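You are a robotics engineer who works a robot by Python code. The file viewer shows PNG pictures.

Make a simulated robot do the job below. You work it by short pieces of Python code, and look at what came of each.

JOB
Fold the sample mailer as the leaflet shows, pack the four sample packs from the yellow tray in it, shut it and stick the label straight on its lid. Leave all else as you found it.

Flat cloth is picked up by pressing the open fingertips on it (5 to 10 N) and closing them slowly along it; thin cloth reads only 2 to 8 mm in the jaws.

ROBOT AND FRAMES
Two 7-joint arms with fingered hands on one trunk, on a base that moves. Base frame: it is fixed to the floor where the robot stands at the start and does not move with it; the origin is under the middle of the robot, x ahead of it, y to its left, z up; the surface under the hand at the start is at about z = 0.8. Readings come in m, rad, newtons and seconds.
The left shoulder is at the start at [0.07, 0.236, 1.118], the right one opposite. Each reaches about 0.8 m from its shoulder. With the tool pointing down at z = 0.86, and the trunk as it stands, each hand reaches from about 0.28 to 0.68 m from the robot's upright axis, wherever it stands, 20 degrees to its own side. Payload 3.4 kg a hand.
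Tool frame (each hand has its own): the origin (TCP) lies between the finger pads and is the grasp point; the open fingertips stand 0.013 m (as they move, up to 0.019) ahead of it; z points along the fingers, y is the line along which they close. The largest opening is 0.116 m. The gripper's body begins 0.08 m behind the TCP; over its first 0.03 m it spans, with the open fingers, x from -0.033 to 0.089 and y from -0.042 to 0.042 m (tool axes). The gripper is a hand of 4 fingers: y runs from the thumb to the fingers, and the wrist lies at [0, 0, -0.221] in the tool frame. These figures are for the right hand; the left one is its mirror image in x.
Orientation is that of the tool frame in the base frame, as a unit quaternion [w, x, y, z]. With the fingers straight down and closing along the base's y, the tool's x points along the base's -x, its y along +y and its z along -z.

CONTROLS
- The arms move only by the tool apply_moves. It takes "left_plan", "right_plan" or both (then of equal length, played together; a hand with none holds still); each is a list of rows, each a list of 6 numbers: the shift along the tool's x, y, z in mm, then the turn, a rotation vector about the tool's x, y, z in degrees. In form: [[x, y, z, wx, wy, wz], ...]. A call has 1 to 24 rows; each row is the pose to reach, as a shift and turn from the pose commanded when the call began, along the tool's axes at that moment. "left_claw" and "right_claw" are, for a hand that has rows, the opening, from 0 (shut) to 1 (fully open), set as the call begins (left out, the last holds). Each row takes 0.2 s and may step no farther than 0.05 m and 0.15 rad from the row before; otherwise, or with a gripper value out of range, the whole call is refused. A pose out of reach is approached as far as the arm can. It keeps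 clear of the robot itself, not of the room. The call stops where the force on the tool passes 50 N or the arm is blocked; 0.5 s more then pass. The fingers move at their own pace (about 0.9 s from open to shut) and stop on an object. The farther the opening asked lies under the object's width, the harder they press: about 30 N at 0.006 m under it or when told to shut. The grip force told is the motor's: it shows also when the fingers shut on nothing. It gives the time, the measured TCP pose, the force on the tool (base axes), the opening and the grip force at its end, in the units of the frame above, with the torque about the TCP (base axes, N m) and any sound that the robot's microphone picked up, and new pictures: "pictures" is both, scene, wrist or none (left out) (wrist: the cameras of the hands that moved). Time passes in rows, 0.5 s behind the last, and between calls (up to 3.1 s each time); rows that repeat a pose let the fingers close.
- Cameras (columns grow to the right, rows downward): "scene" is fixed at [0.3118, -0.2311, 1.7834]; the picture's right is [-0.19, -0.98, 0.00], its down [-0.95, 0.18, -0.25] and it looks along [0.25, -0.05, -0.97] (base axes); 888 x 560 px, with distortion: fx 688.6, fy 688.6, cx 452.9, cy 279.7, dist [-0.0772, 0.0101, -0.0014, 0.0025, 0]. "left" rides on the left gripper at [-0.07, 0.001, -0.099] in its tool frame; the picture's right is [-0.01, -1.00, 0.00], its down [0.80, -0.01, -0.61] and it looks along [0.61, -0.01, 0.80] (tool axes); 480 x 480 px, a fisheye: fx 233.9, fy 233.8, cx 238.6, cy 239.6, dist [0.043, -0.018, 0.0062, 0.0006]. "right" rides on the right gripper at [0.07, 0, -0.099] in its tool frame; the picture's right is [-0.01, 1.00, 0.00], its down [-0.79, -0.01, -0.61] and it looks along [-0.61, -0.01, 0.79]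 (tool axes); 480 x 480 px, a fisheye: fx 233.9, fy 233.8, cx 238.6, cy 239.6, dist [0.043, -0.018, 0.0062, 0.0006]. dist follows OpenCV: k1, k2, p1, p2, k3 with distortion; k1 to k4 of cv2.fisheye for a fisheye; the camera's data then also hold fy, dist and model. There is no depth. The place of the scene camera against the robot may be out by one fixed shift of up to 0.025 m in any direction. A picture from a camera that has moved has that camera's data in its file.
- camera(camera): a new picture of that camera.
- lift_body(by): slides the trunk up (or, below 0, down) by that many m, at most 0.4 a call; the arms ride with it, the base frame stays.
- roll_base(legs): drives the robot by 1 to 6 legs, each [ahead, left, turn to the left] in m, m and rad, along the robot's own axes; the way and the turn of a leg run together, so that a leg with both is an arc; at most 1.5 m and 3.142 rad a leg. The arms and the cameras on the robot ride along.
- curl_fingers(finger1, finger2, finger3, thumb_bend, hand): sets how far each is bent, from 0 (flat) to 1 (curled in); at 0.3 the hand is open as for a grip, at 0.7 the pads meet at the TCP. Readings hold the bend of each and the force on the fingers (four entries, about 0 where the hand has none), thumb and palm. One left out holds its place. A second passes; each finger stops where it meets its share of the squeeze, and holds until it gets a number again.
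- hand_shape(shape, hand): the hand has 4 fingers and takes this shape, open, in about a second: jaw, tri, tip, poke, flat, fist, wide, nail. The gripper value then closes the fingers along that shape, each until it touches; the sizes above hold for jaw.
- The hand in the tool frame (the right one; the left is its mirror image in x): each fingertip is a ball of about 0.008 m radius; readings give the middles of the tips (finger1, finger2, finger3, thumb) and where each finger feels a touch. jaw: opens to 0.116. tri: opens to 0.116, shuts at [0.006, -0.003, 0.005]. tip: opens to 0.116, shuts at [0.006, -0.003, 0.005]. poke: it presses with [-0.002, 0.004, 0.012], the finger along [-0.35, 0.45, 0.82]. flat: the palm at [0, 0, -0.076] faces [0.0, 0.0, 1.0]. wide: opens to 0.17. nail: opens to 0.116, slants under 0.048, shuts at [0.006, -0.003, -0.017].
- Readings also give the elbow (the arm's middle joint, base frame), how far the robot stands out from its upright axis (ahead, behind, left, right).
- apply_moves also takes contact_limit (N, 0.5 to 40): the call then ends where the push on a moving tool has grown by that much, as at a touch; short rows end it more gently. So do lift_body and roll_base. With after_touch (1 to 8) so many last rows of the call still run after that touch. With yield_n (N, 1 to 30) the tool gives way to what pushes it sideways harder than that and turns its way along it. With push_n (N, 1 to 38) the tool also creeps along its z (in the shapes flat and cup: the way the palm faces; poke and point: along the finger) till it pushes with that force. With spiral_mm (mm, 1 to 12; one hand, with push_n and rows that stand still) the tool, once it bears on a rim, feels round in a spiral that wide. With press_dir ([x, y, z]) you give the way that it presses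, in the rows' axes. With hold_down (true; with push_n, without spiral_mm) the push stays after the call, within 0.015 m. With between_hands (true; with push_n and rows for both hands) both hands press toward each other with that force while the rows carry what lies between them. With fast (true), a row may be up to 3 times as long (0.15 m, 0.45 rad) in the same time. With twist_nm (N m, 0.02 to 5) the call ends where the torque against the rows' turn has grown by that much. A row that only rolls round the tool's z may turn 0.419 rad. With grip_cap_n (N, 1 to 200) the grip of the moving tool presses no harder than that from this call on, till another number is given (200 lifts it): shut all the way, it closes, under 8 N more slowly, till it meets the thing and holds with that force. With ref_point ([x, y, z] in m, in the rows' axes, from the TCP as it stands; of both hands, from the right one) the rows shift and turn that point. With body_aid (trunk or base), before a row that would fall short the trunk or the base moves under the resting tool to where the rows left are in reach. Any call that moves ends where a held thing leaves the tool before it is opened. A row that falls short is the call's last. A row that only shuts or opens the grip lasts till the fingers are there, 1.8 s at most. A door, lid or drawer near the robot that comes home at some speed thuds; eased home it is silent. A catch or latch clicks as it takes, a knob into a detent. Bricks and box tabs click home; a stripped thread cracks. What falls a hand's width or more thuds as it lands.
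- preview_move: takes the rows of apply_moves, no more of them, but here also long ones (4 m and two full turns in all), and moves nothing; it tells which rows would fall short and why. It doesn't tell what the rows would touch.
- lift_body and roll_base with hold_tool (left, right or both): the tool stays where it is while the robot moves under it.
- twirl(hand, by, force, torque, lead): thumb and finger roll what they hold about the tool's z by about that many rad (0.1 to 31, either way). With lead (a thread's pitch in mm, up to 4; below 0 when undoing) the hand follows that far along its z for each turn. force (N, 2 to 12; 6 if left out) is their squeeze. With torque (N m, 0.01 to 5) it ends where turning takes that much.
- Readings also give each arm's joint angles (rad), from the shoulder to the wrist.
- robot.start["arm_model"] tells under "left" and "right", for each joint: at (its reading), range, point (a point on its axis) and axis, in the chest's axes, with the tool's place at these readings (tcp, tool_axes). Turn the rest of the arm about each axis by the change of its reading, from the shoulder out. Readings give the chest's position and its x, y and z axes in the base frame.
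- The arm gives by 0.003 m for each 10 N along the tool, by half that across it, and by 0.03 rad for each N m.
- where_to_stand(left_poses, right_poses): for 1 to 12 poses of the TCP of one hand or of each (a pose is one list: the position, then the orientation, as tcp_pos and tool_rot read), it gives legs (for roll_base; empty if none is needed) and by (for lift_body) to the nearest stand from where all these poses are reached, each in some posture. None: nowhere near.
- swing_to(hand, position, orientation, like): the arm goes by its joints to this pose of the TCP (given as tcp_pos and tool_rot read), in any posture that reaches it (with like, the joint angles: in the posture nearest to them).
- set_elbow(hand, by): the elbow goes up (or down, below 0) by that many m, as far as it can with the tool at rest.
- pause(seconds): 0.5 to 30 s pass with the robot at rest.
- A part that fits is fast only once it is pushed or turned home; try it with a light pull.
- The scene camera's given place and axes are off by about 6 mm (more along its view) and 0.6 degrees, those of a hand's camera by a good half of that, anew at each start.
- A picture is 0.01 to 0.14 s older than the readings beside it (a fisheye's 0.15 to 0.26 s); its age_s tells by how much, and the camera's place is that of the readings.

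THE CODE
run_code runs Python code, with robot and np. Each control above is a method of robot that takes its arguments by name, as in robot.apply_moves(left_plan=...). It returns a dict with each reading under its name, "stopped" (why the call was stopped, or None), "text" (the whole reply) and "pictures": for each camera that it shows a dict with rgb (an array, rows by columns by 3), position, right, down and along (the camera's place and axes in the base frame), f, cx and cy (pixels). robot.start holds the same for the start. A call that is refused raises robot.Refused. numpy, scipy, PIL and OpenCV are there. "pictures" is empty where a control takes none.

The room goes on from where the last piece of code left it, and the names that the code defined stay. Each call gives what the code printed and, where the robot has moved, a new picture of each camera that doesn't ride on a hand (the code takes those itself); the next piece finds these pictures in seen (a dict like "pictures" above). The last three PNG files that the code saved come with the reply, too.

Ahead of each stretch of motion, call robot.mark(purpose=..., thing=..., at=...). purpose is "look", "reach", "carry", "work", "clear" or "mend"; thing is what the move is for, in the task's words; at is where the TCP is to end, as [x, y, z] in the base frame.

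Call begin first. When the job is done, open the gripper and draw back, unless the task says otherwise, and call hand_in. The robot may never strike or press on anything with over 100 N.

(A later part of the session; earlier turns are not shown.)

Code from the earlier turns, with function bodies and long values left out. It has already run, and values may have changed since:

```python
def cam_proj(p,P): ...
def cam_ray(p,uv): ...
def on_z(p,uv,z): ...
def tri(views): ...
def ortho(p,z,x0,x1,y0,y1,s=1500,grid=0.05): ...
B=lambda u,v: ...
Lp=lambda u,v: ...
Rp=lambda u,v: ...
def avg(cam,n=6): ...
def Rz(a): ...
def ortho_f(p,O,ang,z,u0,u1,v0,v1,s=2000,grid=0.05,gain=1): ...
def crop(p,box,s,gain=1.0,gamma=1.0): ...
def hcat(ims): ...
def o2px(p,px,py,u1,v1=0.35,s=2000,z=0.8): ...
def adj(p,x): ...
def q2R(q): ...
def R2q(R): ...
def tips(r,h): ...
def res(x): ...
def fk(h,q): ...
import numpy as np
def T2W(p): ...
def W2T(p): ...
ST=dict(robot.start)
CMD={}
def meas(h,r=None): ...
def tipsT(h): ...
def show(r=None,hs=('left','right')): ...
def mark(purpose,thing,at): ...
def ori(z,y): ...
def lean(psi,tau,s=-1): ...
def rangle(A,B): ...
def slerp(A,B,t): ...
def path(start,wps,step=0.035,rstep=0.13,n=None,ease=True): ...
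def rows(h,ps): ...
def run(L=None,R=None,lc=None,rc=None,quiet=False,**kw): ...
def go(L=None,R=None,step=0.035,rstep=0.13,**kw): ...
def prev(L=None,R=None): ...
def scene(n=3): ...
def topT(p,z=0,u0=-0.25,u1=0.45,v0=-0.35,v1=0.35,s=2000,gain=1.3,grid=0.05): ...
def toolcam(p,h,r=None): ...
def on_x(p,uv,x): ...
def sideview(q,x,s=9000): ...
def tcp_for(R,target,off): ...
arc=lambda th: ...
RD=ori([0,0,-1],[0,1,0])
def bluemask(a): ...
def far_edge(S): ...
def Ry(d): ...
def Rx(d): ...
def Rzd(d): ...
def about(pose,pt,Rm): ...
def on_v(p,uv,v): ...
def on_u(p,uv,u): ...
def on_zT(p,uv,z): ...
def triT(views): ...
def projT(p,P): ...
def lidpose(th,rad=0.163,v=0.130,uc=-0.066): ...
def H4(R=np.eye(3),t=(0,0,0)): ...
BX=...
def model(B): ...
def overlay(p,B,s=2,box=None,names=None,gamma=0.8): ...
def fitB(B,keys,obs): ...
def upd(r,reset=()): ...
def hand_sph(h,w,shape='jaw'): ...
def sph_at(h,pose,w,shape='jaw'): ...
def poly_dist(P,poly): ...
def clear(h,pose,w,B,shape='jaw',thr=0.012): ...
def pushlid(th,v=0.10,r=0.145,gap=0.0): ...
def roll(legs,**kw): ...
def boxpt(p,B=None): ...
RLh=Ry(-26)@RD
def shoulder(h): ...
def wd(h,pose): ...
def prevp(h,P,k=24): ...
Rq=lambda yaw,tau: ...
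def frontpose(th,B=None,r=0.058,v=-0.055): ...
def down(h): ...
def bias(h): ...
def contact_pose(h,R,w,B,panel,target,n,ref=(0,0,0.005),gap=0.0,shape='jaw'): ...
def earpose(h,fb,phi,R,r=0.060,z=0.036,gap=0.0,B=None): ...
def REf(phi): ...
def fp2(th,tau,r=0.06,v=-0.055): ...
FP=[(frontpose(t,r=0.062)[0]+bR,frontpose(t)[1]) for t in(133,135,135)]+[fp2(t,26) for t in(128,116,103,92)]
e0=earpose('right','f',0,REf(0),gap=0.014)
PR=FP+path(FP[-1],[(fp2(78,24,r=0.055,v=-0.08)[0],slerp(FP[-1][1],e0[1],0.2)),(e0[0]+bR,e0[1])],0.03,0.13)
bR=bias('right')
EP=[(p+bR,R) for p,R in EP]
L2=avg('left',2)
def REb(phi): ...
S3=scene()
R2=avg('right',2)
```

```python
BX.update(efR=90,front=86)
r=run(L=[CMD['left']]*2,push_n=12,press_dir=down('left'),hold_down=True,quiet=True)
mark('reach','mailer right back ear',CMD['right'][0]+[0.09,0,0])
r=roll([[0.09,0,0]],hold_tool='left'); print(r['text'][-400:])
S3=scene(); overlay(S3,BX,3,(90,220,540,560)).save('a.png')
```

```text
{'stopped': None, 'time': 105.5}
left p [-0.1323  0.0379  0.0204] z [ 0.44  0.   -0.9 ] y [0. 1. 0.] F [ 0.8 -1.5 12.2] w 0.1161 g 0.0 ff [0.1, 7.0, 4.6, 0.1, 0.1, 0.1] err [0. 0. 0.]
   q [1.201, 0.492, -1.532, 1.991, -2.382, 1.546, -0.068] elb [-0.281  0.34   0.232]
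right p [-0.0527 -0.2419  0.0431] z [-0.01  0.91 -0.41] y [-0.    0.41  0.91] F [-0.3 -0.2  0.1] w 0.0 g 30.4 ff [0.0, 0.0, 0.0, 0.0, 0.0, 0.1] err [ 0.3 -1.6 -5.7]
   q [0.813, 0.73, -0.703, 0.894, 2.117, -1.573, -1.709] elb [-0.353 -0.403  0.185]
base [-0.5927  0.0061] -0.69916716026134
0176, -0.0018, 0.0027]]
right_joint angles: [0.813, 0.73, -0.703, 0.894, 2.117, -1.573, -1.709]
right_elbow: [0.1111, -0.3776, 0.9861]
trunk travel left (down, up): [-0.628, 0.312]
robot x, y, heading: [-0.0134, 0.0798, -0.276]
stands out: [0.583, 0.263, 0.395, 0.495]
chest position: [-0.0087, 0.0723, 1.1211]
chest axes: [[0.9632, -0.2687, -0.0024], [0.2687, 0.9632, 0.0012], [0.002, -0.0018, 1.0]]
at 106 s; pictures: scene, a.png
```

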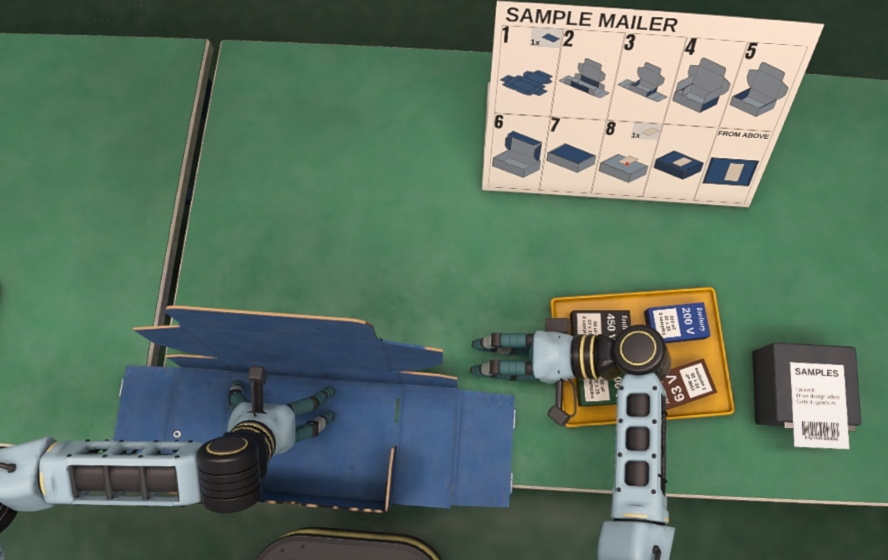

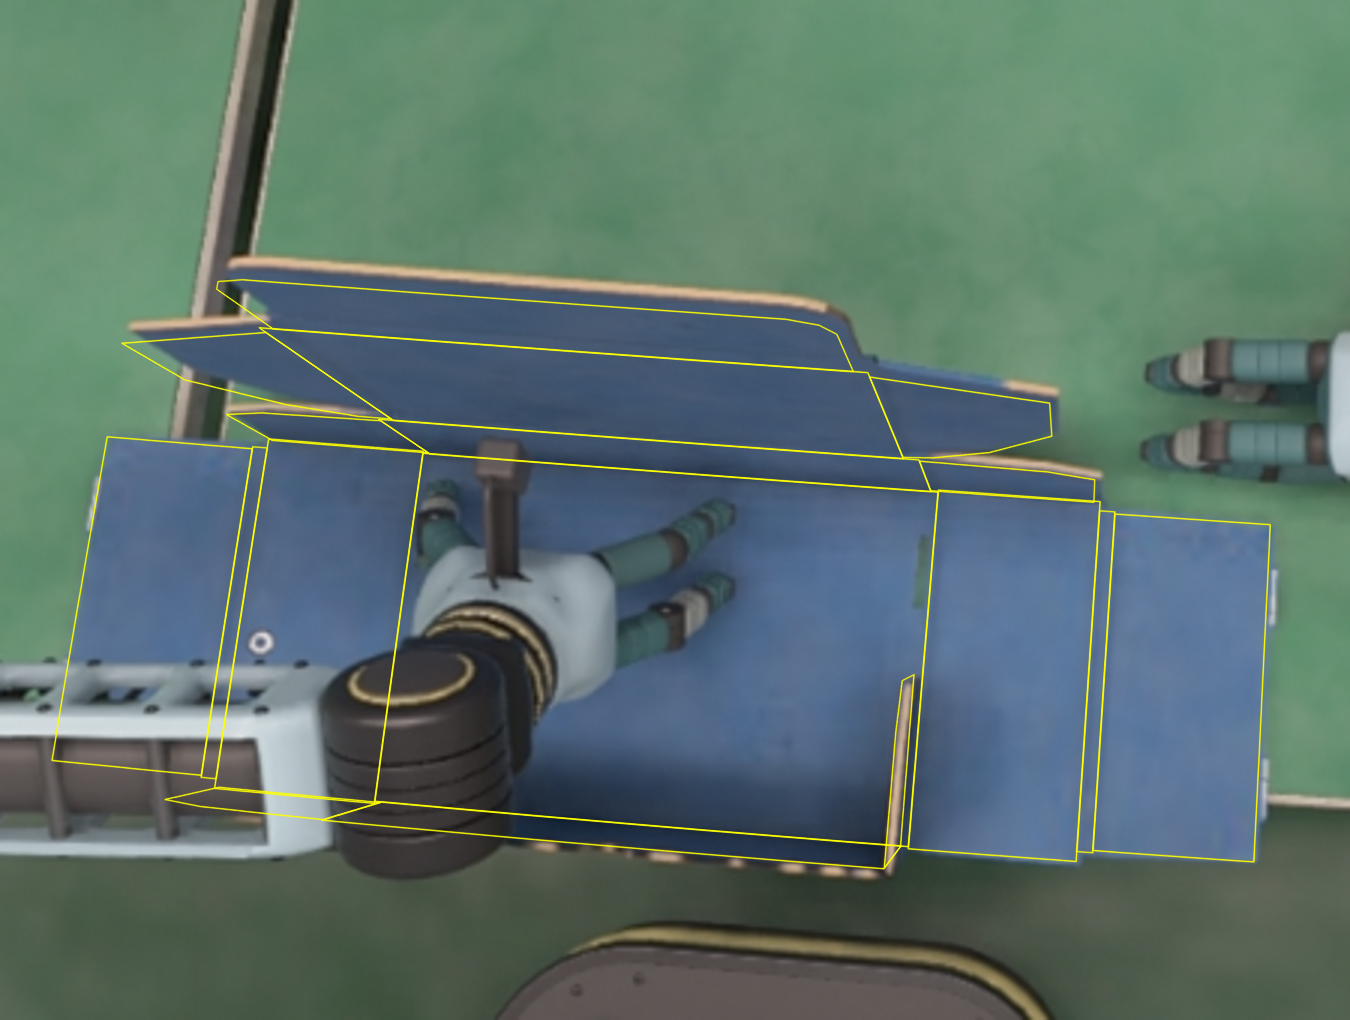

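```python
BX.update(back=85,front=85,u=-0.1735)
bR=bias('right'); bR[1]=0.002
rr_=lambda phi:np.interp(phi,[45,90],[0.060,0.054])
e0=earpose('right','b',0,REb(0),gap=0.01,z=0.04)
EP=[earpose('right','b',phi,REb(phi),r=rr_(phi),z=0.038) for phi in(0,12,26,41,56,71,86,100,113,124,132,135)]
EP=[(np.array([e0[0][0],-0.225,0.042]),e0[1]),(e0[0]+[0,-0.008,0],e0[1])]+EP
for p in EP[:3]: print(p[0],clear('right',p,0,BX))
EP=[(p+bR,R) for p,R in EP]
mark('work','mailer right back ear',EP[-1][0])
r=run(R=EP)
S3=scene(); L2=avg('left',2); R2=avg('right',2)
BX.update(ebR=135)
overlay(S3,BX,5,(280,330,540,540)).save('a.png'); hcat([overlay(L2,BX),overlay(R2,BX)]).save('b.png')
```

```text
[-0.0457 -0.225   0.042 ] {'table': 11}
[-0.0457 -0.199   0.042 ] {'ebR': (10, 2), 'table': 11}
[-0.0561 -0.191   0.04  ] {'ebR': (0, 2), 'table': 9}
{'stopped': None, 'time': 108.9, "right joints allow a turn about the tool's z of": [4.363, -1.745]}
right p [-0.1473 -0.1072  0.0402] z [ 0.07  0.84 -0.53] y [0.04 0.53 0.85] F [-0.5 -0.9  0.4] w 0.0 g 29.6 ff [0.1, 0.0, 0.0, 0.0, 0.0, 0.1] err [-2.4 -1.3 -6.1]
   q [0.483, 0.963, -0.744, 1.831, 1.908, -0.988, -1.169] elb [-0.426 -0.449  0.179]
at 109 s; pictures: scene, a.png, b.png
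```

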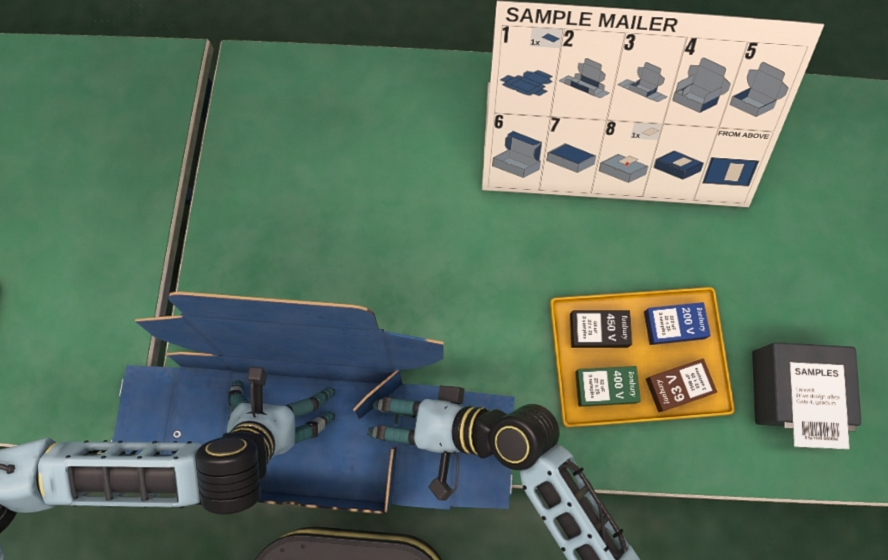

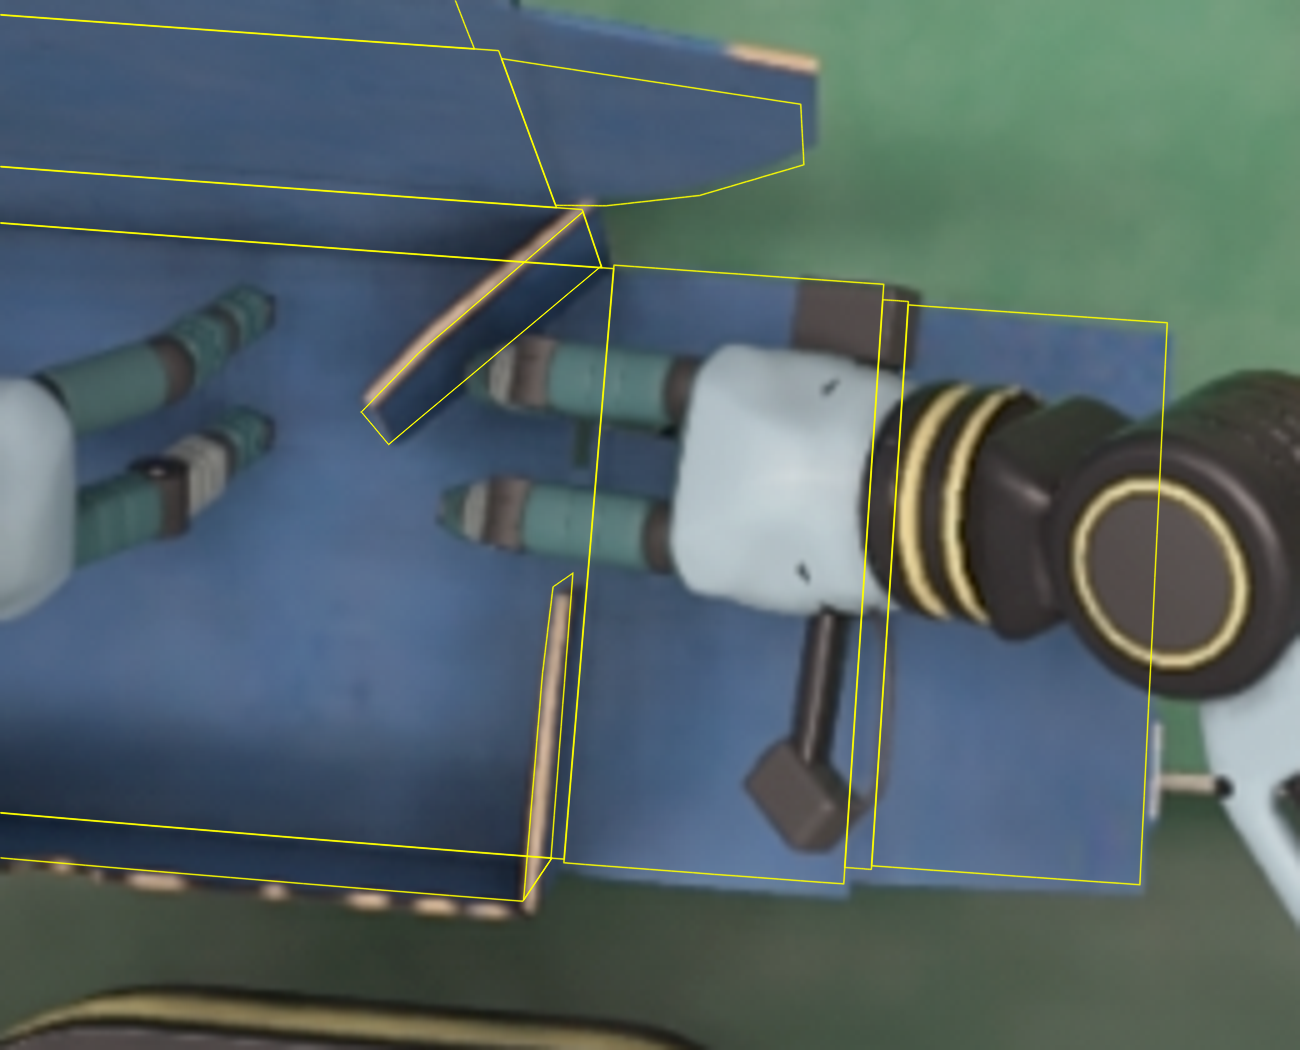

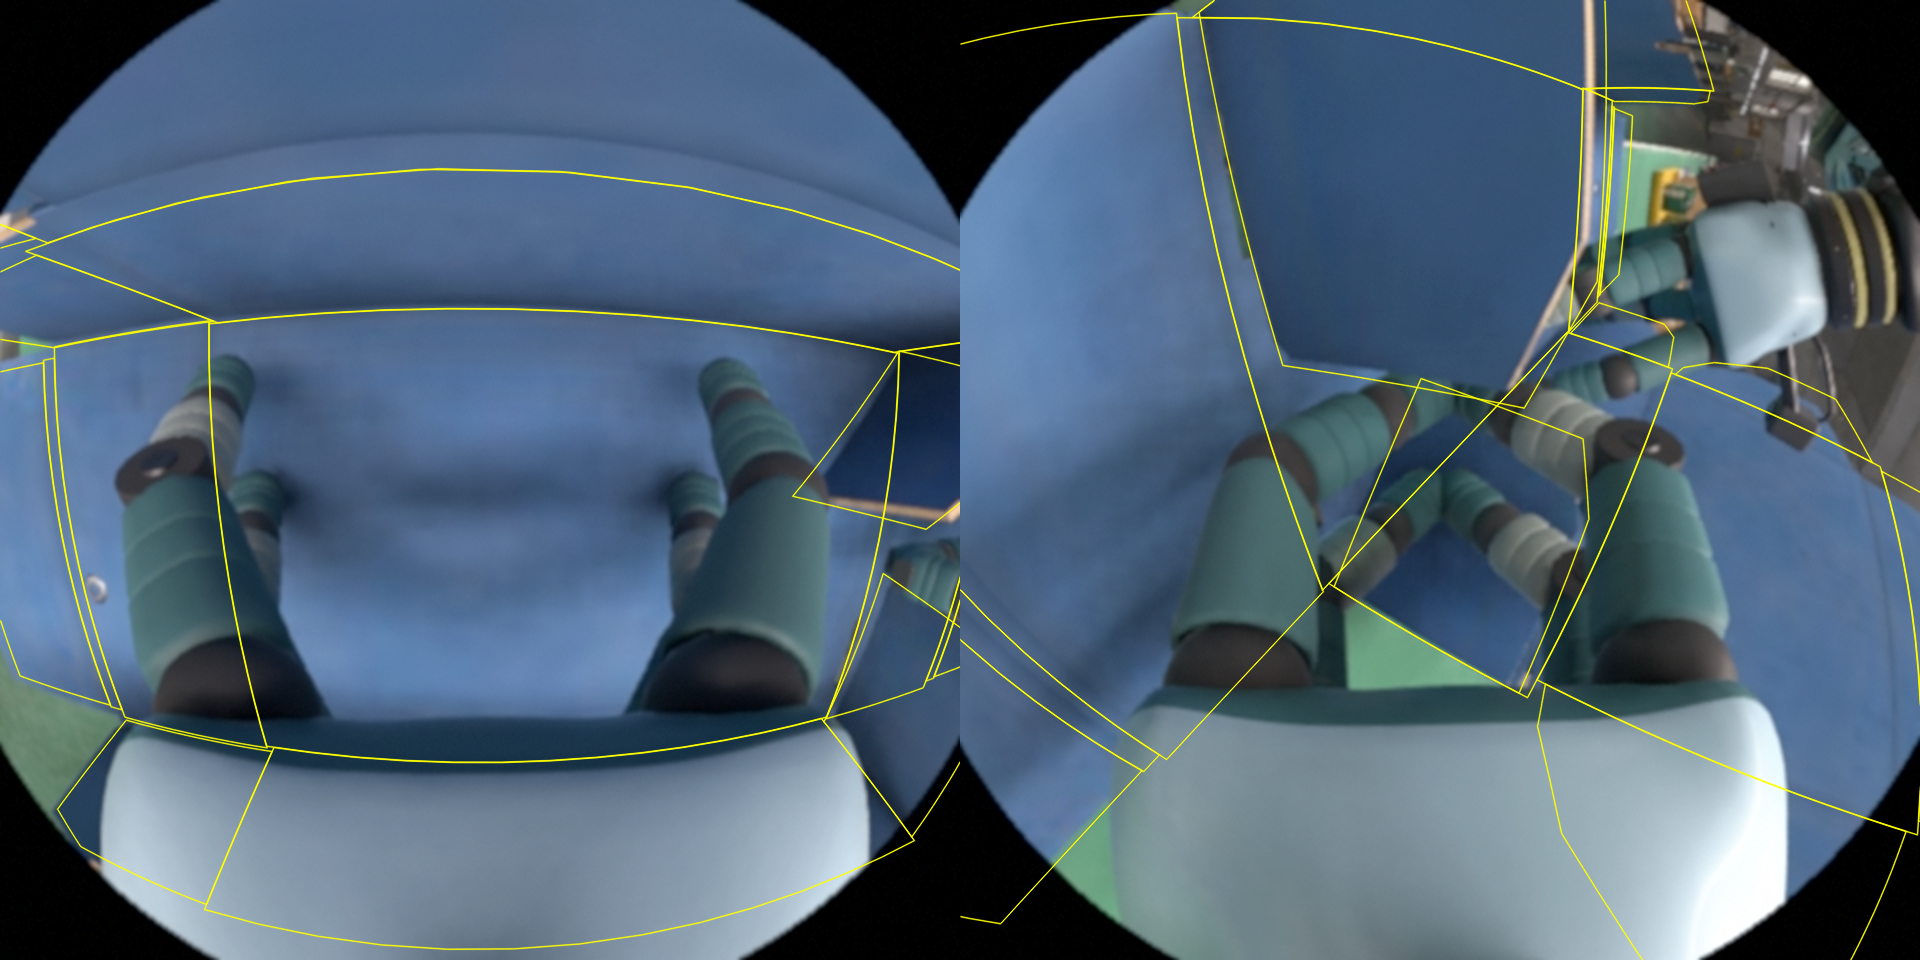

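```python
BX.update(ebR=91,back=84,front=84)
def LEb(phi): return Rzd(np.interp(phi,[0,134],[0,5]))@Rx(-np.interp(phi,[0,60,134],[66,66,66]))@RD
def LEf(phi): return Rzd(np.interp(phi,[0,134],[18,0]))@Rx(-np.interp(phi,[0,60],[55,62]))@RD
def hh(pl,wl_,pr,wr_):
    Pl,rl=sph_at('left',pl,wl_); Pr,rr=sph_at('right',pr,wr_); return round(float((np.linalg.norm(Pl[:,None]-Pr[None],axis=2)-rl[:,None]-rr[None]).min()),3)
pr_hold=boxpt([-0.002,-0.041,0.015])
for phi in(0,20,45,70,90,110,135):
    p=earpose('left','b',phi,LEb(phi),r=rr_(phi),z=0.038); print('b',phi,p[0],wd('left',p),clear('left',p,0,dict(BX,ebL=phi)),hh(p,0,(pr_hold,RD),0.116))
for phi in(0,20,45,70,90,110,135):
    p=earpose('left','f',phi,LEf(phi),r=rr_(phi),z=0.038); print('f',phi,p[0],wd('left',p),clear('left',p,0,dict(BX,ebL=91,efL=phi)),hh(p,0,(pr_hold,RD),0.116))
e0=earpose('left','b',0,LEb(0),gap=0.012,z=0.04)
pl0=CMD['left'][0]
wl=[(pl0+[-0.006,0.01,0.025],RLh),([-0.15,0.15,0.06],slerp(RLh,LEb(0),.35)),([-0.135,0.235,0.06],slerp(RLh,LEb(0),.7)),([-0.06,0.245,0.05],LEb(0)),(e0[0]+[0,0.02,0],LEb(0))]
R0_=CMD['right'][1]
wr=[([-0.15,-0.15,0.05],R0_),([-0.165,-0.165,0.09],slerp(R0_,RD,.25)),([-0.175,-0.11,0.115],slerp(R0_,RD,.6)),([-0.176,-0.048,0.10],RD),(pr_hold+[0,0,0.015],RD)]
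n=max(len(path(CMD['left'],wl,0.03,0.12)),len(path(CMD['right'],wr,0.03,0.12)))
PL=path(CMD['left'],wl,0.03,0.12,n); PR=path(CMD['right'],wr,0.03,0.12,n)
for i in range(n):
    w1=max(0,0.116-0.026*i); w2=0.0 if i<6 else min(0.116,0.026*(i-5))
    print(i,PL[i][0],clear('left',PL[i],w1,BX),PR[i][0],clear('right',(PR[i][0]-[0,0,.005],PR[i][1]),w2,BX),hh(PL[i],w1,PR[i],w2))
prevp('left',PL); prevp('right',PR)
```

```text
b 0 [-0.0537  0.1872  0.04  ] 0.525 {'ebL': (0, 12), 'table': 9} 0.164
b 20 [-0.0792  0.1948  0.04  ] 0.503 {'ebL': (0, 10), 's2L': (7, 4), 'table': 9} 0.161
b 45 [-0.1117  0.19    0.04  ] 0.47 {'ebL': (0, 10), 's2L': (7, 4), 'table': 9} 0.148
b 70 [-0.1356  0.1667  0.04  ] 0.44 {'ebL': (0, 10), 'sL': (8, 4), 's1L': (7, 4), 's2L': (7, 24), 'table': 9} 0.123
b 90 [-0.1438  0.1413  0.04  ] 0.424 {'ebL': (0, 10), 'sL': (7, 4), 'table': 9} 0.098
b 110 [-0.1462  0.1242  0.04  ] 0.415 {'ebL': (0, 30), 'sL': (7, 4), 'table': 9} 0.081
b 135 [-0.143  0.104  0.04 ] 0.412 {'ebL': (0, 30), 'sL': (7, 4), 'table': 9} 0.061
f 0 [-0.292   0.1873  0.0409] 0.259 {'efL': (0, 32)} 0.166
f 20 [-0.2666  0.1946  0.0407] 0.292 {'efL': (0, 30)} 0.163
f 45 [-0.2333  0.1883  0.0405] 0.329 {'efL': (0, 30), 's2L': (12, 24)} 0.149
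f 70 [-0.2101  0.164   0.0403] 0.352 {'efL': (0, 30), 'sL': (10, 4), 's1L': (10, 4), 's2L': (10, 24)} 0.122
f 90 [-0.203   0.1426  0.0403] 0.358 {'efL': (0, 10), 'sL': (10, 4)} 0.101
f 110 [-0.1996  0.1268  0.0403] 0.365 {'ebL': (6, 20), 'efL': (0, 10), 'sL': (10, 4)} 0.086
f 135 [-0.2026  0.1052  0.0403] 0.368 {'ebL': (7, 22), 'efL': (0, 10), 'sL': (10, 4)} 0.063
0 [-0.1361  0.0442  0.0362] {} [-0.1469 -0.1227  0.0477] {'ebR': (-8, 23), 'efR': (5, 11)} 0.079
1 [-0.1403  0.0659  0.048 ] {} [-0.1502 -0.1502  0.0505] {'ebR': (7, 0), 'efR': (11, 0)} 0.135
2 [-0.1435  0.0935  0.0519] {} [-0.1569 -0.1569  0.0684] {} 0.175
3 [-0.1467  0.1211  0.0559] {} [-0.1636 -0.1636  0.0863] {} 0.218
4 [-0.1498  0.1487  0.0598] {} [-0.1675 -0.1511  0.0963] {} 0.244
5 [-0.1461  0.1719  0.06  ] {} [-0.1707 -0.1336  0.1043] {'ebR': (12, 30), 'efR': (11, 10)} 0.257
6 [-0.1421  0.1948  0.06  ] {} [-0.1739 -0.116   0.1123] {'efR': (11, 10)} 0.258
7 [-0.138   0.2178  0.06  ] {} [-0.1752 -0.0986  0.1122] {'ebR': (9, 30), 'efR': (7, 10)} 0.258
8 [-0.129   0.2358  0.0592] {} [-0.1755 -0.0813  0.1081] {'ebR': (6, 30), 'efR': (4, 10)} 0.25
9 [-0.1054  0.2389  0.0561] {} [-0.1757 -0.064   0.1039] {'ebR': (5, 30), 'efR': (4, 10)} 0.224
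10 [-0.0817  0.2421  0.0529] {} [-0.176  -0.0478  0.0979] {'ebR': (9, 30), 'efR': (9, 10)} 0.209
11 [-0.059   0.2429  0.0496] {} [-0.1758 -0.0456  0.0696] {'ebR': (4, 30), 'efR': (5, 10)} 0.213
12 [-0.0463  0.2173  0.0442] {'ebL': (11, 10)} [-0.1757 -0.0434  0.0413] {'ebR': (6, 30), 'efR': (7, 10)} 0.192
13 [-0.0412  0.2071  0.042 ] {'table': 11} [-0.1756 -0.0425  0.03  ] {'base': (10, 0), 'ebR': (7, 30), 'efR': (8, 10)} 0.186
every row is in reach
every row is in reach
at 109 s; pictures: scene
```

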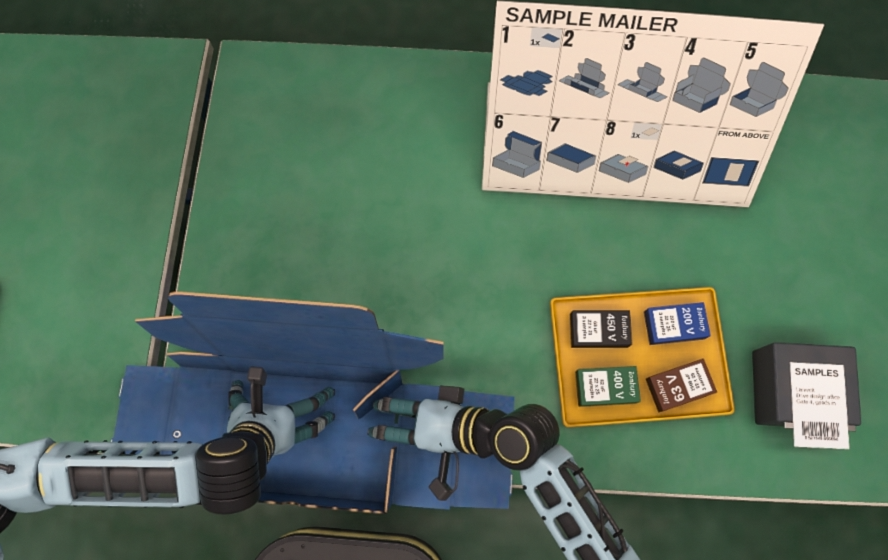

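```python
pr_hold=boxpt([-0.002,-0.038,0.015])
wl=[(pl0+[-0.006,0.008,0.028],RLh),([-0.15,0.15,0.07],slerp(RLh,LEb(0),.35)),([-0.135,0.235,0.065],slerp(RLh,LEb(0),.7)),([-0.06,0.245,0.05],LEb(0)),(e0[0]+[0,0.02,0],LEb(0))]
wr=[([-0.15,-0.15,0.05],R0_),([-0.165,-0.165,0.095],slerp(R0_,RD,.25)),([-0.175,-0.11,0.135],slerp(R0_,RD,.6)),([-0.176,-0.04,0.115],RD),(pr_hold+[0,0,0.012],RD)]
n=max(len(path(CMD['left'],wl,0.03,0.12)),len(path(CMD['right'],wr,0.03,0.12)))
PL=path(CMD['left'],wl,0.03,0.12,n); PR=path(CMD['right'],wr,0.03,0.12,n)
for i in range(n):
    w1=0.116 if i<5 else max(0,0.116-0.026*(i-4)); w2=0.0 if i<5 else min(0.116,0.026*(i-4))
    print(i,clear('left',PL[i],w1,BX),clear('right',(PR[i][0]-[0,0,.005],PR[i][1]),w2,BX))
mark('reach','mailer left back ear and base',PL[-1][0])
r=run(L=PL[:5],R=PR[:5],quiet=True)
r=run(L=PL[5:],R=PR[5:],lc=0.0,rc=1.0)
S3=scene(); overlay(S3,BX,3,(90,220,540,560)).save('a.png')
```

```text
0 {} {'ebR': (-9, 30), 'efR': (5, 11)}
1 {} {'ebR': (7, 0), 'efR': (11, 0)}
2 {} {}
3 {} {}
4 {} {}
5 {} {}
6 {} {}
7 {} {}
8 {} {}
9 {} {}
10 {} {}
11 {} {'ebR': (10, 30), 'efR': (11, 10)}
12 {'ebL': (11, 10)} {'ebR': (10, 30), 'efR': (11, 10)}
13 {'table': 11} {'base': (7, 0), 'ebR': (10, 30), 'efR': (11, 10), 'table': 9}
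{'stopped': None, 'time': 113.4, "left joints allow a turn about the tool's z of": [1.222, -5.061], "right joints allow a turn about the tool's z of": [3.491, -2.793]}
left p [-0.0433  0.2218  0.04  ] z [ 0.01 -0.9  -0.43] y [-0.02  0.43 -0.9 ] F [-11.8  20.2  10.3] w 0.0589 g 0.0 ff [17.3, 15.1, 0.1, 0.0, 0.0, 0.0] err [-2.1 14.6 -2. ]
   q [0.993, 0.815, -1.161, 0.944, -0.714, 1.379, -1.744] elb [-0.34   0.416  0.218]
right p [-0.1809 -0.0394  0.0226] z [ 0.   -0.01 -1.  ] y [-0.01  1.   -0.01] F [0.1 0.2 0.9] w 0.1157 g 0.0 ff [0.0, 0.0, 0.0, 0.1, 0.0, 0.1] err [-5.2  0.  -4.4]
   q [1.187, 0.452, -1.407, 1.822, 1.232, -1.646, -0.257] elb [-0.281 -0.328  0.228]
at 114 s; pictures: scene, a.png
```

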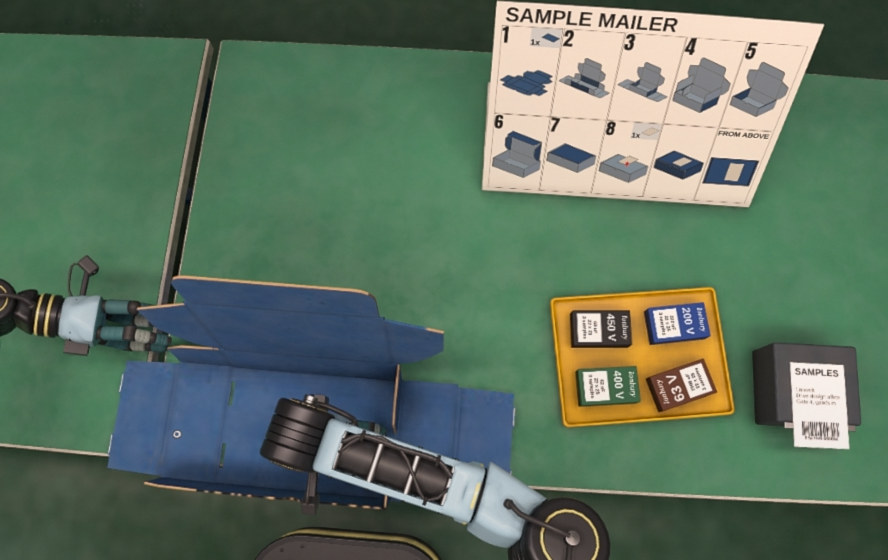

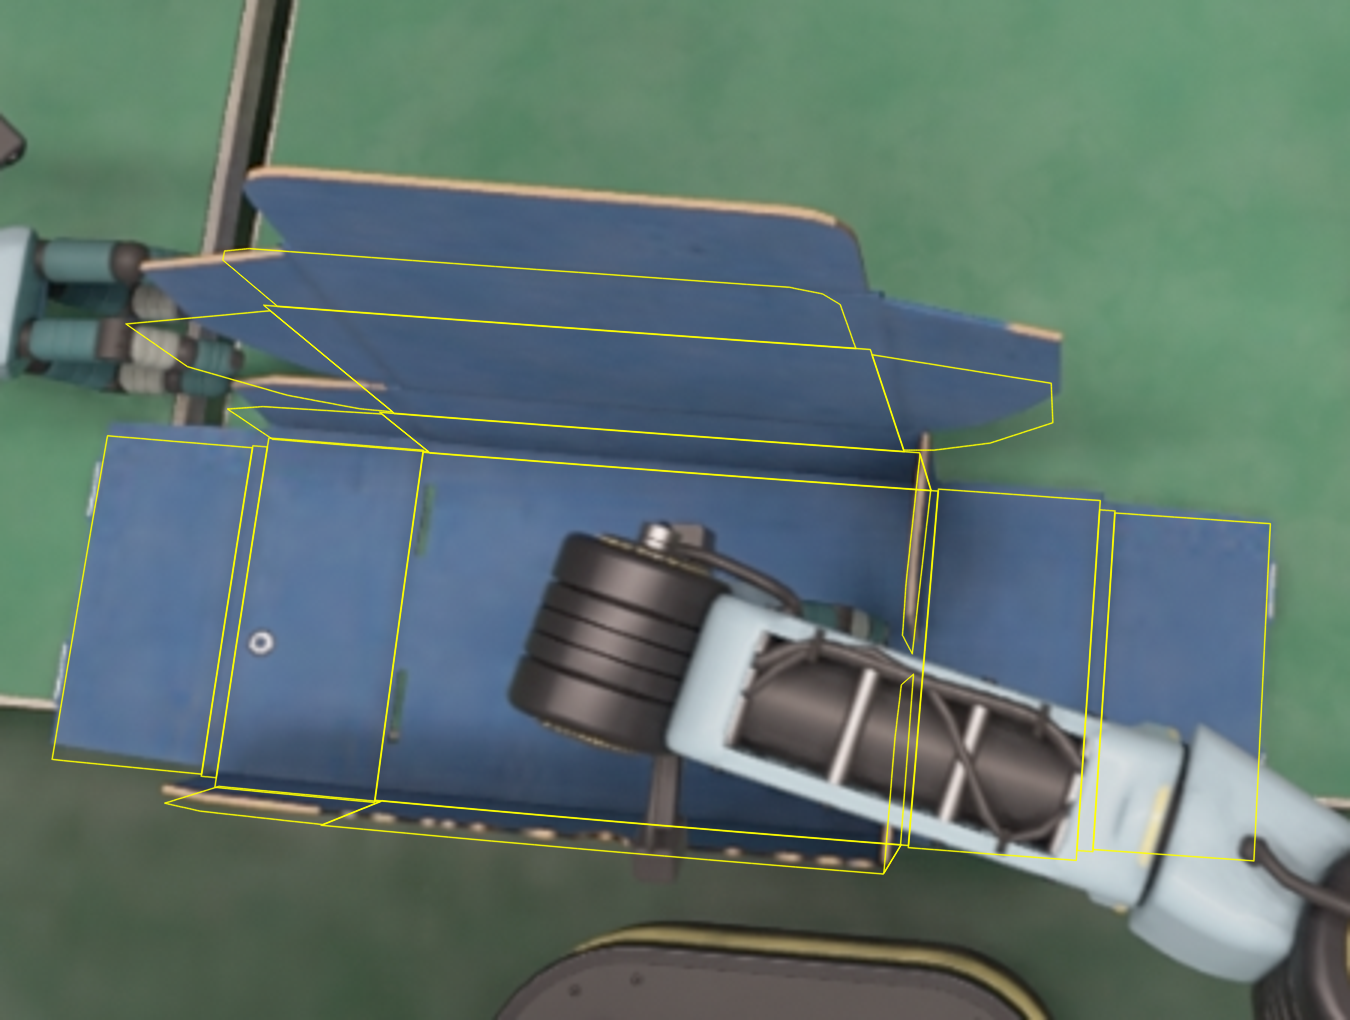

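```python
print(tipsT('left'),ST.get('left_touch'))
pm=meas('left')[0]
mark('mend','left fingers out of the bench gap',pm+[0,0.004,0.03])
r=run(L=[(pm+[0,0.001,0.006],LEb(0)),(pm+[0,0.002,0.018],LEb(0)),(pm+[0.002,0.002,0.028],LEb(0))])
r=run(L=[CMD['left']]*2,lc=0.0)
S3=scene(); L2=avg('left',2); R2=avg('right',2)
BX.update(u=-0.168,a=-0.5,back=79,front=85)
overlay(S3,BX,3,(90,220,540,560)).save('a.png'); hcat([overlay(L2,BX),overlay(R2,BX)]).save('b.png')
```

```text
[[-0.0253  0.2328  0.006 ]
 [-0.0632  0.2337  0.0049]
 [-0.0613  0.2007  0.073 ]
 [-0.0235  0.2016  0.0706]] [[-0.0164, 0.0396, 0.0129], [0.0208, 0.0396, 0.0126], None, None]
{'stopped': None, 'time': 116.0, "left joints allow a turn about the tool's z of": [1.222, -5.061]}
left p [-0.0414  0.2262  0.0629] z [-0.   -0.92 -0.4 ] y [-0.    0.4  -0.92] F [-0.3  0.  -0.3] w 0.0085 g 0.1 ff [0.0, 0.1, 0.0, 0.0, 0.0, 0.0] err [-0.1  2.5 -5.1]
   q [1.007, 0.845, -1.133, 0.967, -0.695, 1.415, -1.733] elb [-0.342  0.425  0.226]
{'stopped': None, 'time': 117.2, "left joints allow a turn about the tool's z of": [1.222, -5.061]}
left p [-0.0414  0.2262  0.0628] z [-0.   -0.92 -0.4 ] y [-0.    0.4  -0.92] F [ 1.2 -1.   0. ] w 0.0 g 0.2 ff [0.0, 0.0, 0.0, 0.0, 0.1, 0.1] err [-0.1  2.5 -5.2]
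   q [1.007, 0.845, -1.133, 0.967, -0.695, 1.415, -1.733] elb [-0.342  0.425  0.226]
at 117 s; pictures: scene, a.png, b.png
```

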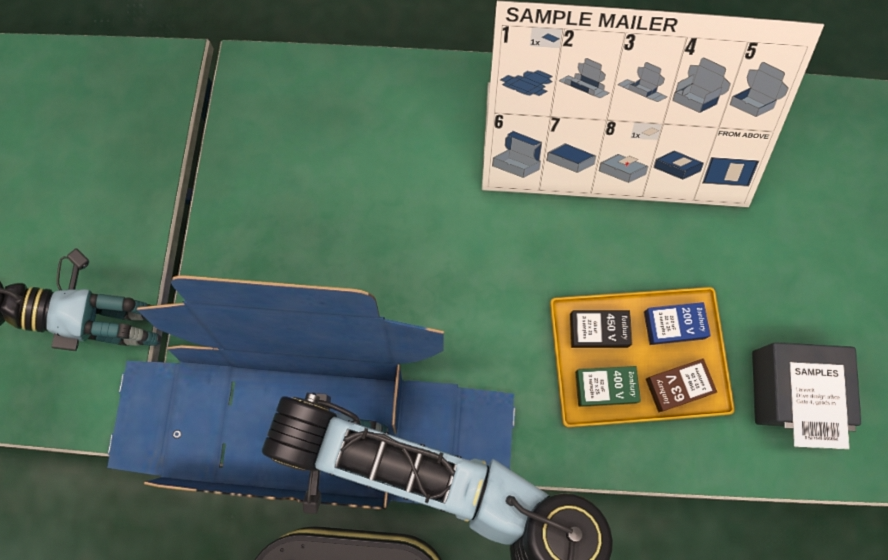

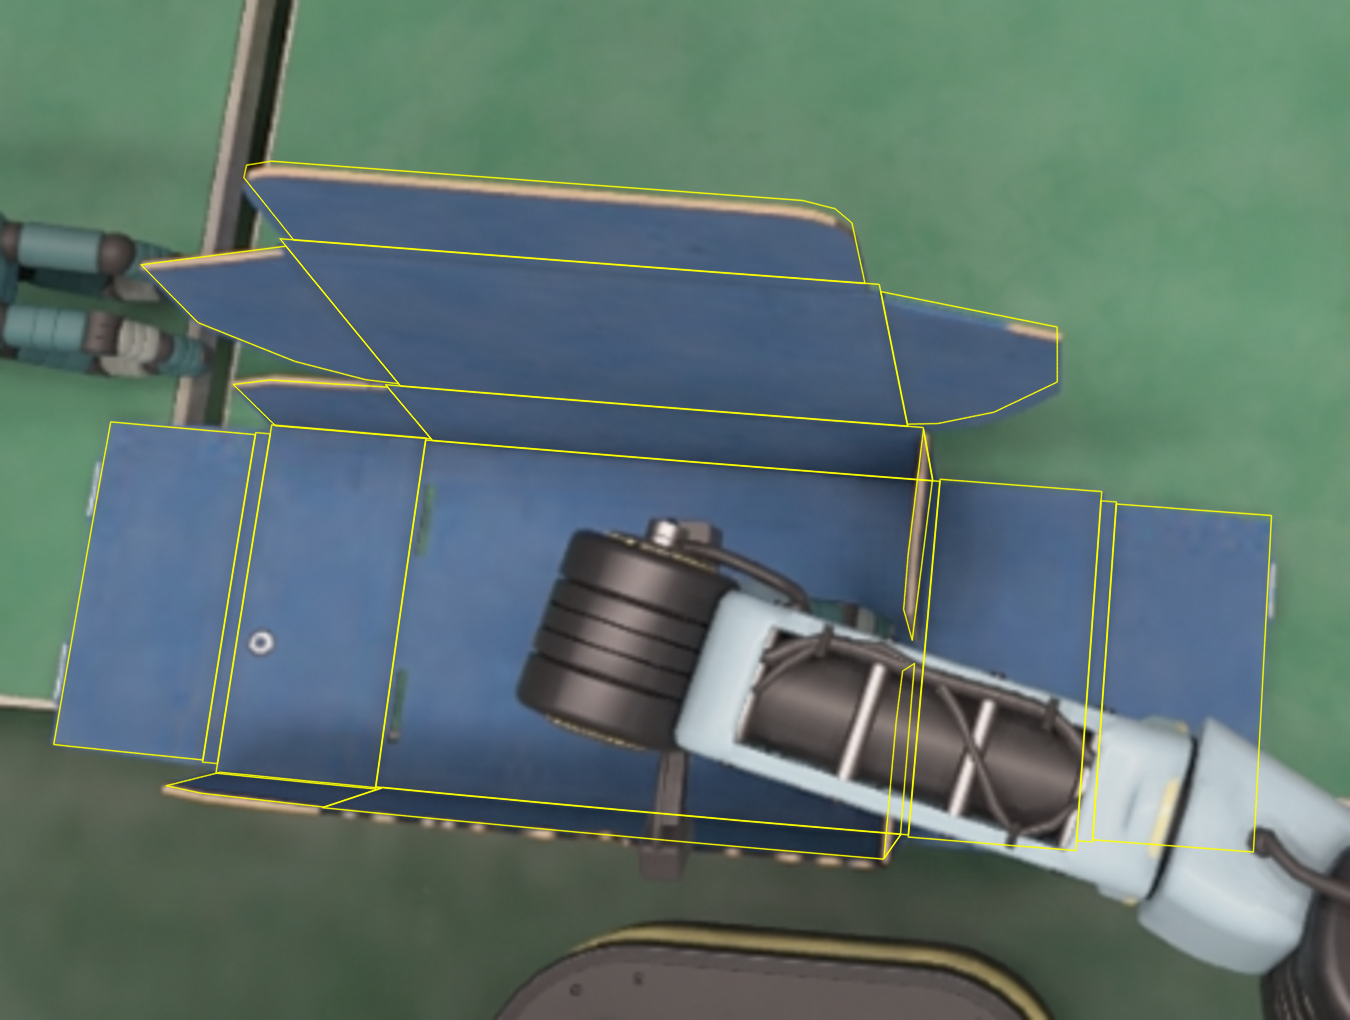

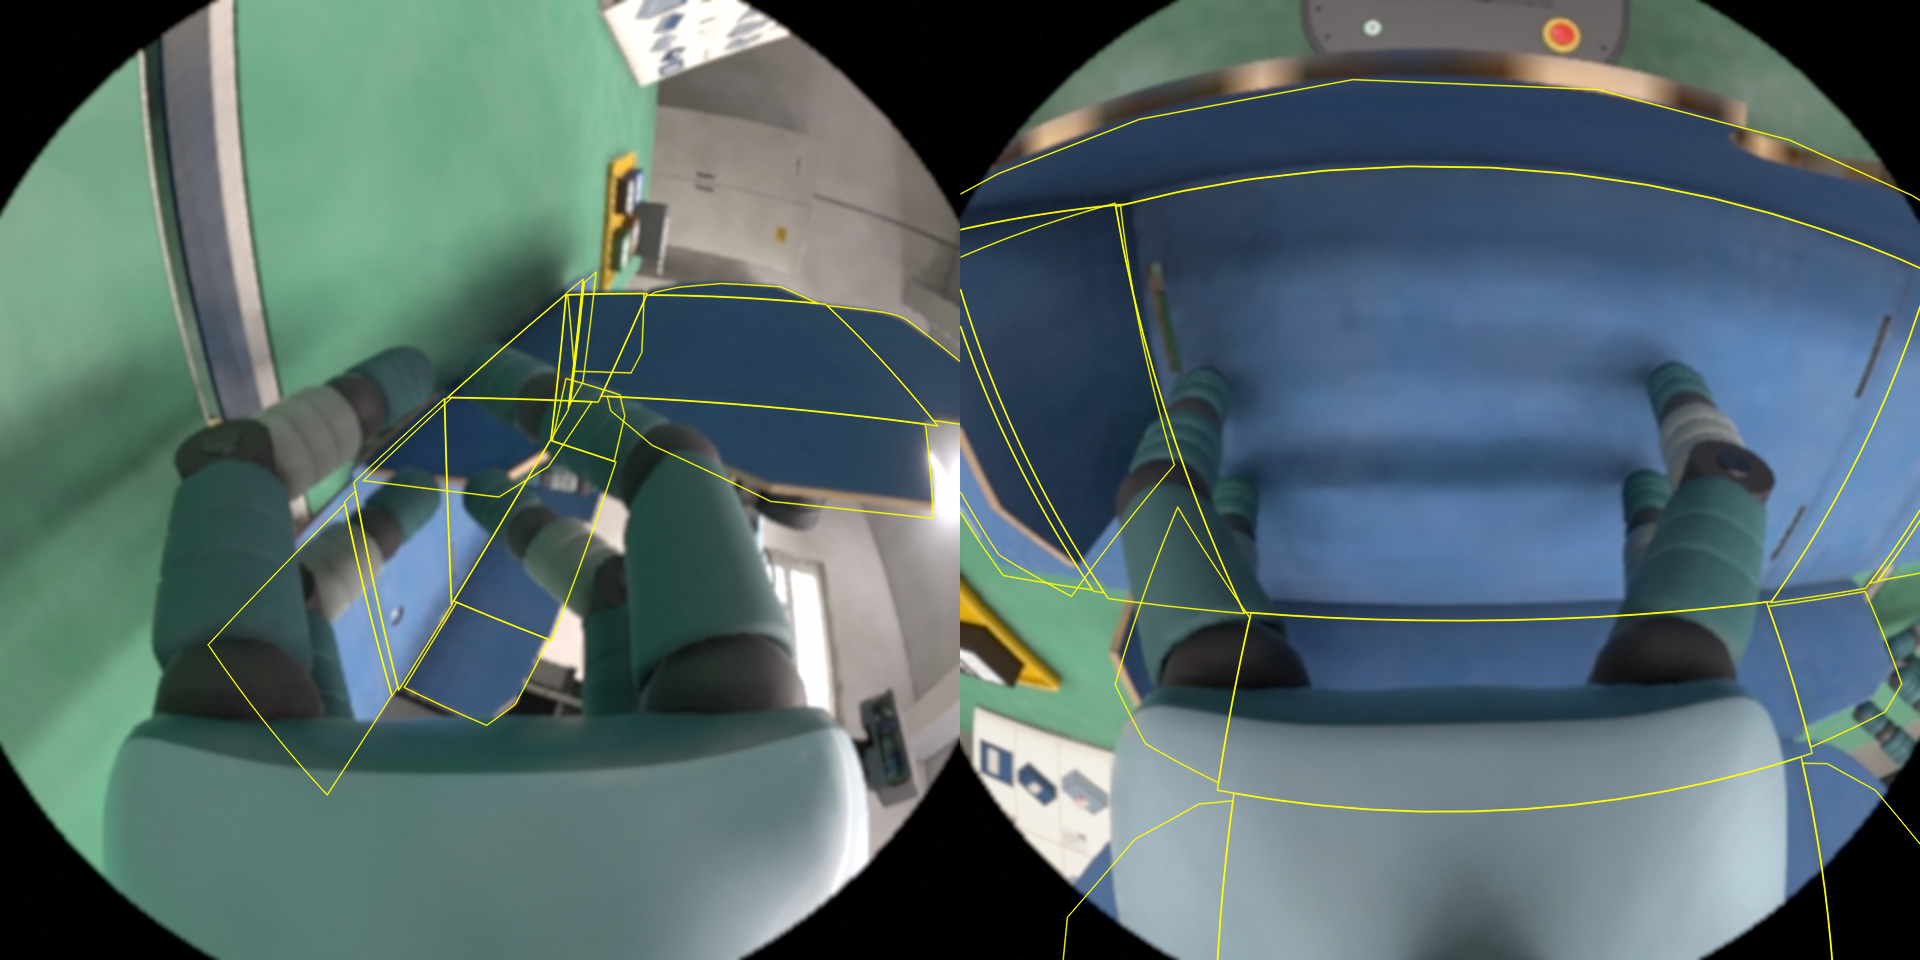

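```python
BX.update(u=-0.1695,a=-0.5,back=80,front=85,v=-0.001)
mark('work','mailer base (hold down)',[-0.174,-0.038,0.014])
r=run(R=[(np.array([-0.171,-0.038,z]),RD) for z in np.arange(0.024,0.008,-0.003)],contact_limit=4,quiet=True)
r=run(R=[(CMD['right'][0],RD)]*2,push_n=14,hold_down=True)
bL=bias('left'); print(bL)
e0=earpose('left','b',0,LEb(0),gap=0.008,z=0.042)
EP=[earpose('left','b',phi,LEb(phi),r=rr_(phi),z=0.04,B=dict(BX,back=np.interp(phi,[0,26,100,135],[80,88,86,82]))) for phi in(0,12,26,41,56,71,86,100,113,124,132,135)]
EP=[(e0[0]+[0,0.022,0.008],e0[1]),(e0[0]+[0,0.004,0],e0[1])]+EP
for p in EP[:3]: print(p[0],clear('left',p,0,BX))
EP=[(p+bL,R) for p,R in EP]
mark('work','mailer left back ear',EP[-1][0])
r=run(L=EP)
S3=scene(); L2=avg('left',2); R2=avg('right',2)
BX.update(ebL=135,back=82)
overlay(S3,BX,5,(100,270,360,500)).save('a.png'); hcat([overlay(L2,BX),overlay(R2,BX)]).save('b.png')
```

```text
{'stopped': None, 'time': 119.7, "right joints allow a turn about the tool's z of": [3.491, -2.793]}
right p [-0.1741 -0.0404  0.0128] z [ 0.  0. -1.] y [-0.  1.  0.] F [ 0.4 -0.1 11.4] w 0.1147 g 0.0 ff [1.1, 3.8, 3.2, 0.0, 2.8, 0.0] err [0. 0. 0.]
   q [1.176, 0.436, -1.414, 1.792, 1.213, -1.628, -0.264] elb [-0.283 -0.323  0.227]
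[ 0.0009 -0.0019  0.0051]
[-0.0353  0.2089  0.052 ] {'ebL': (10, 10)}
[-0.0353  0.1909  0.044 ] {'ebL': (8, 12)}
[-0.0439  0.187   0.042 ] {'ebL': (0, 12), 'table': 11}
{'stopped': None, 'time': 122.9, "left joints allow a turn about the tool's z of": [1.571, -5.236]}
left p [-0.1376  0.1046  0.0441] z [ 0.08 -0.91 -0.41] y [-0.03  0.4  -0.91] F [-0.5  1.3 -0.1] w 0.0 g 30.3 ff [0.0, 0.0, 0.0, 0.1, 0.1, 0.0] err [-1.   3.2 -3. ]
   q [0.754, 1.07, -1.152, 1.758, -0.78, 0.791, -1.499] elb [-0.401  0.465  0.218]
at 123 s; pictures: scene, a.png, b.png
```

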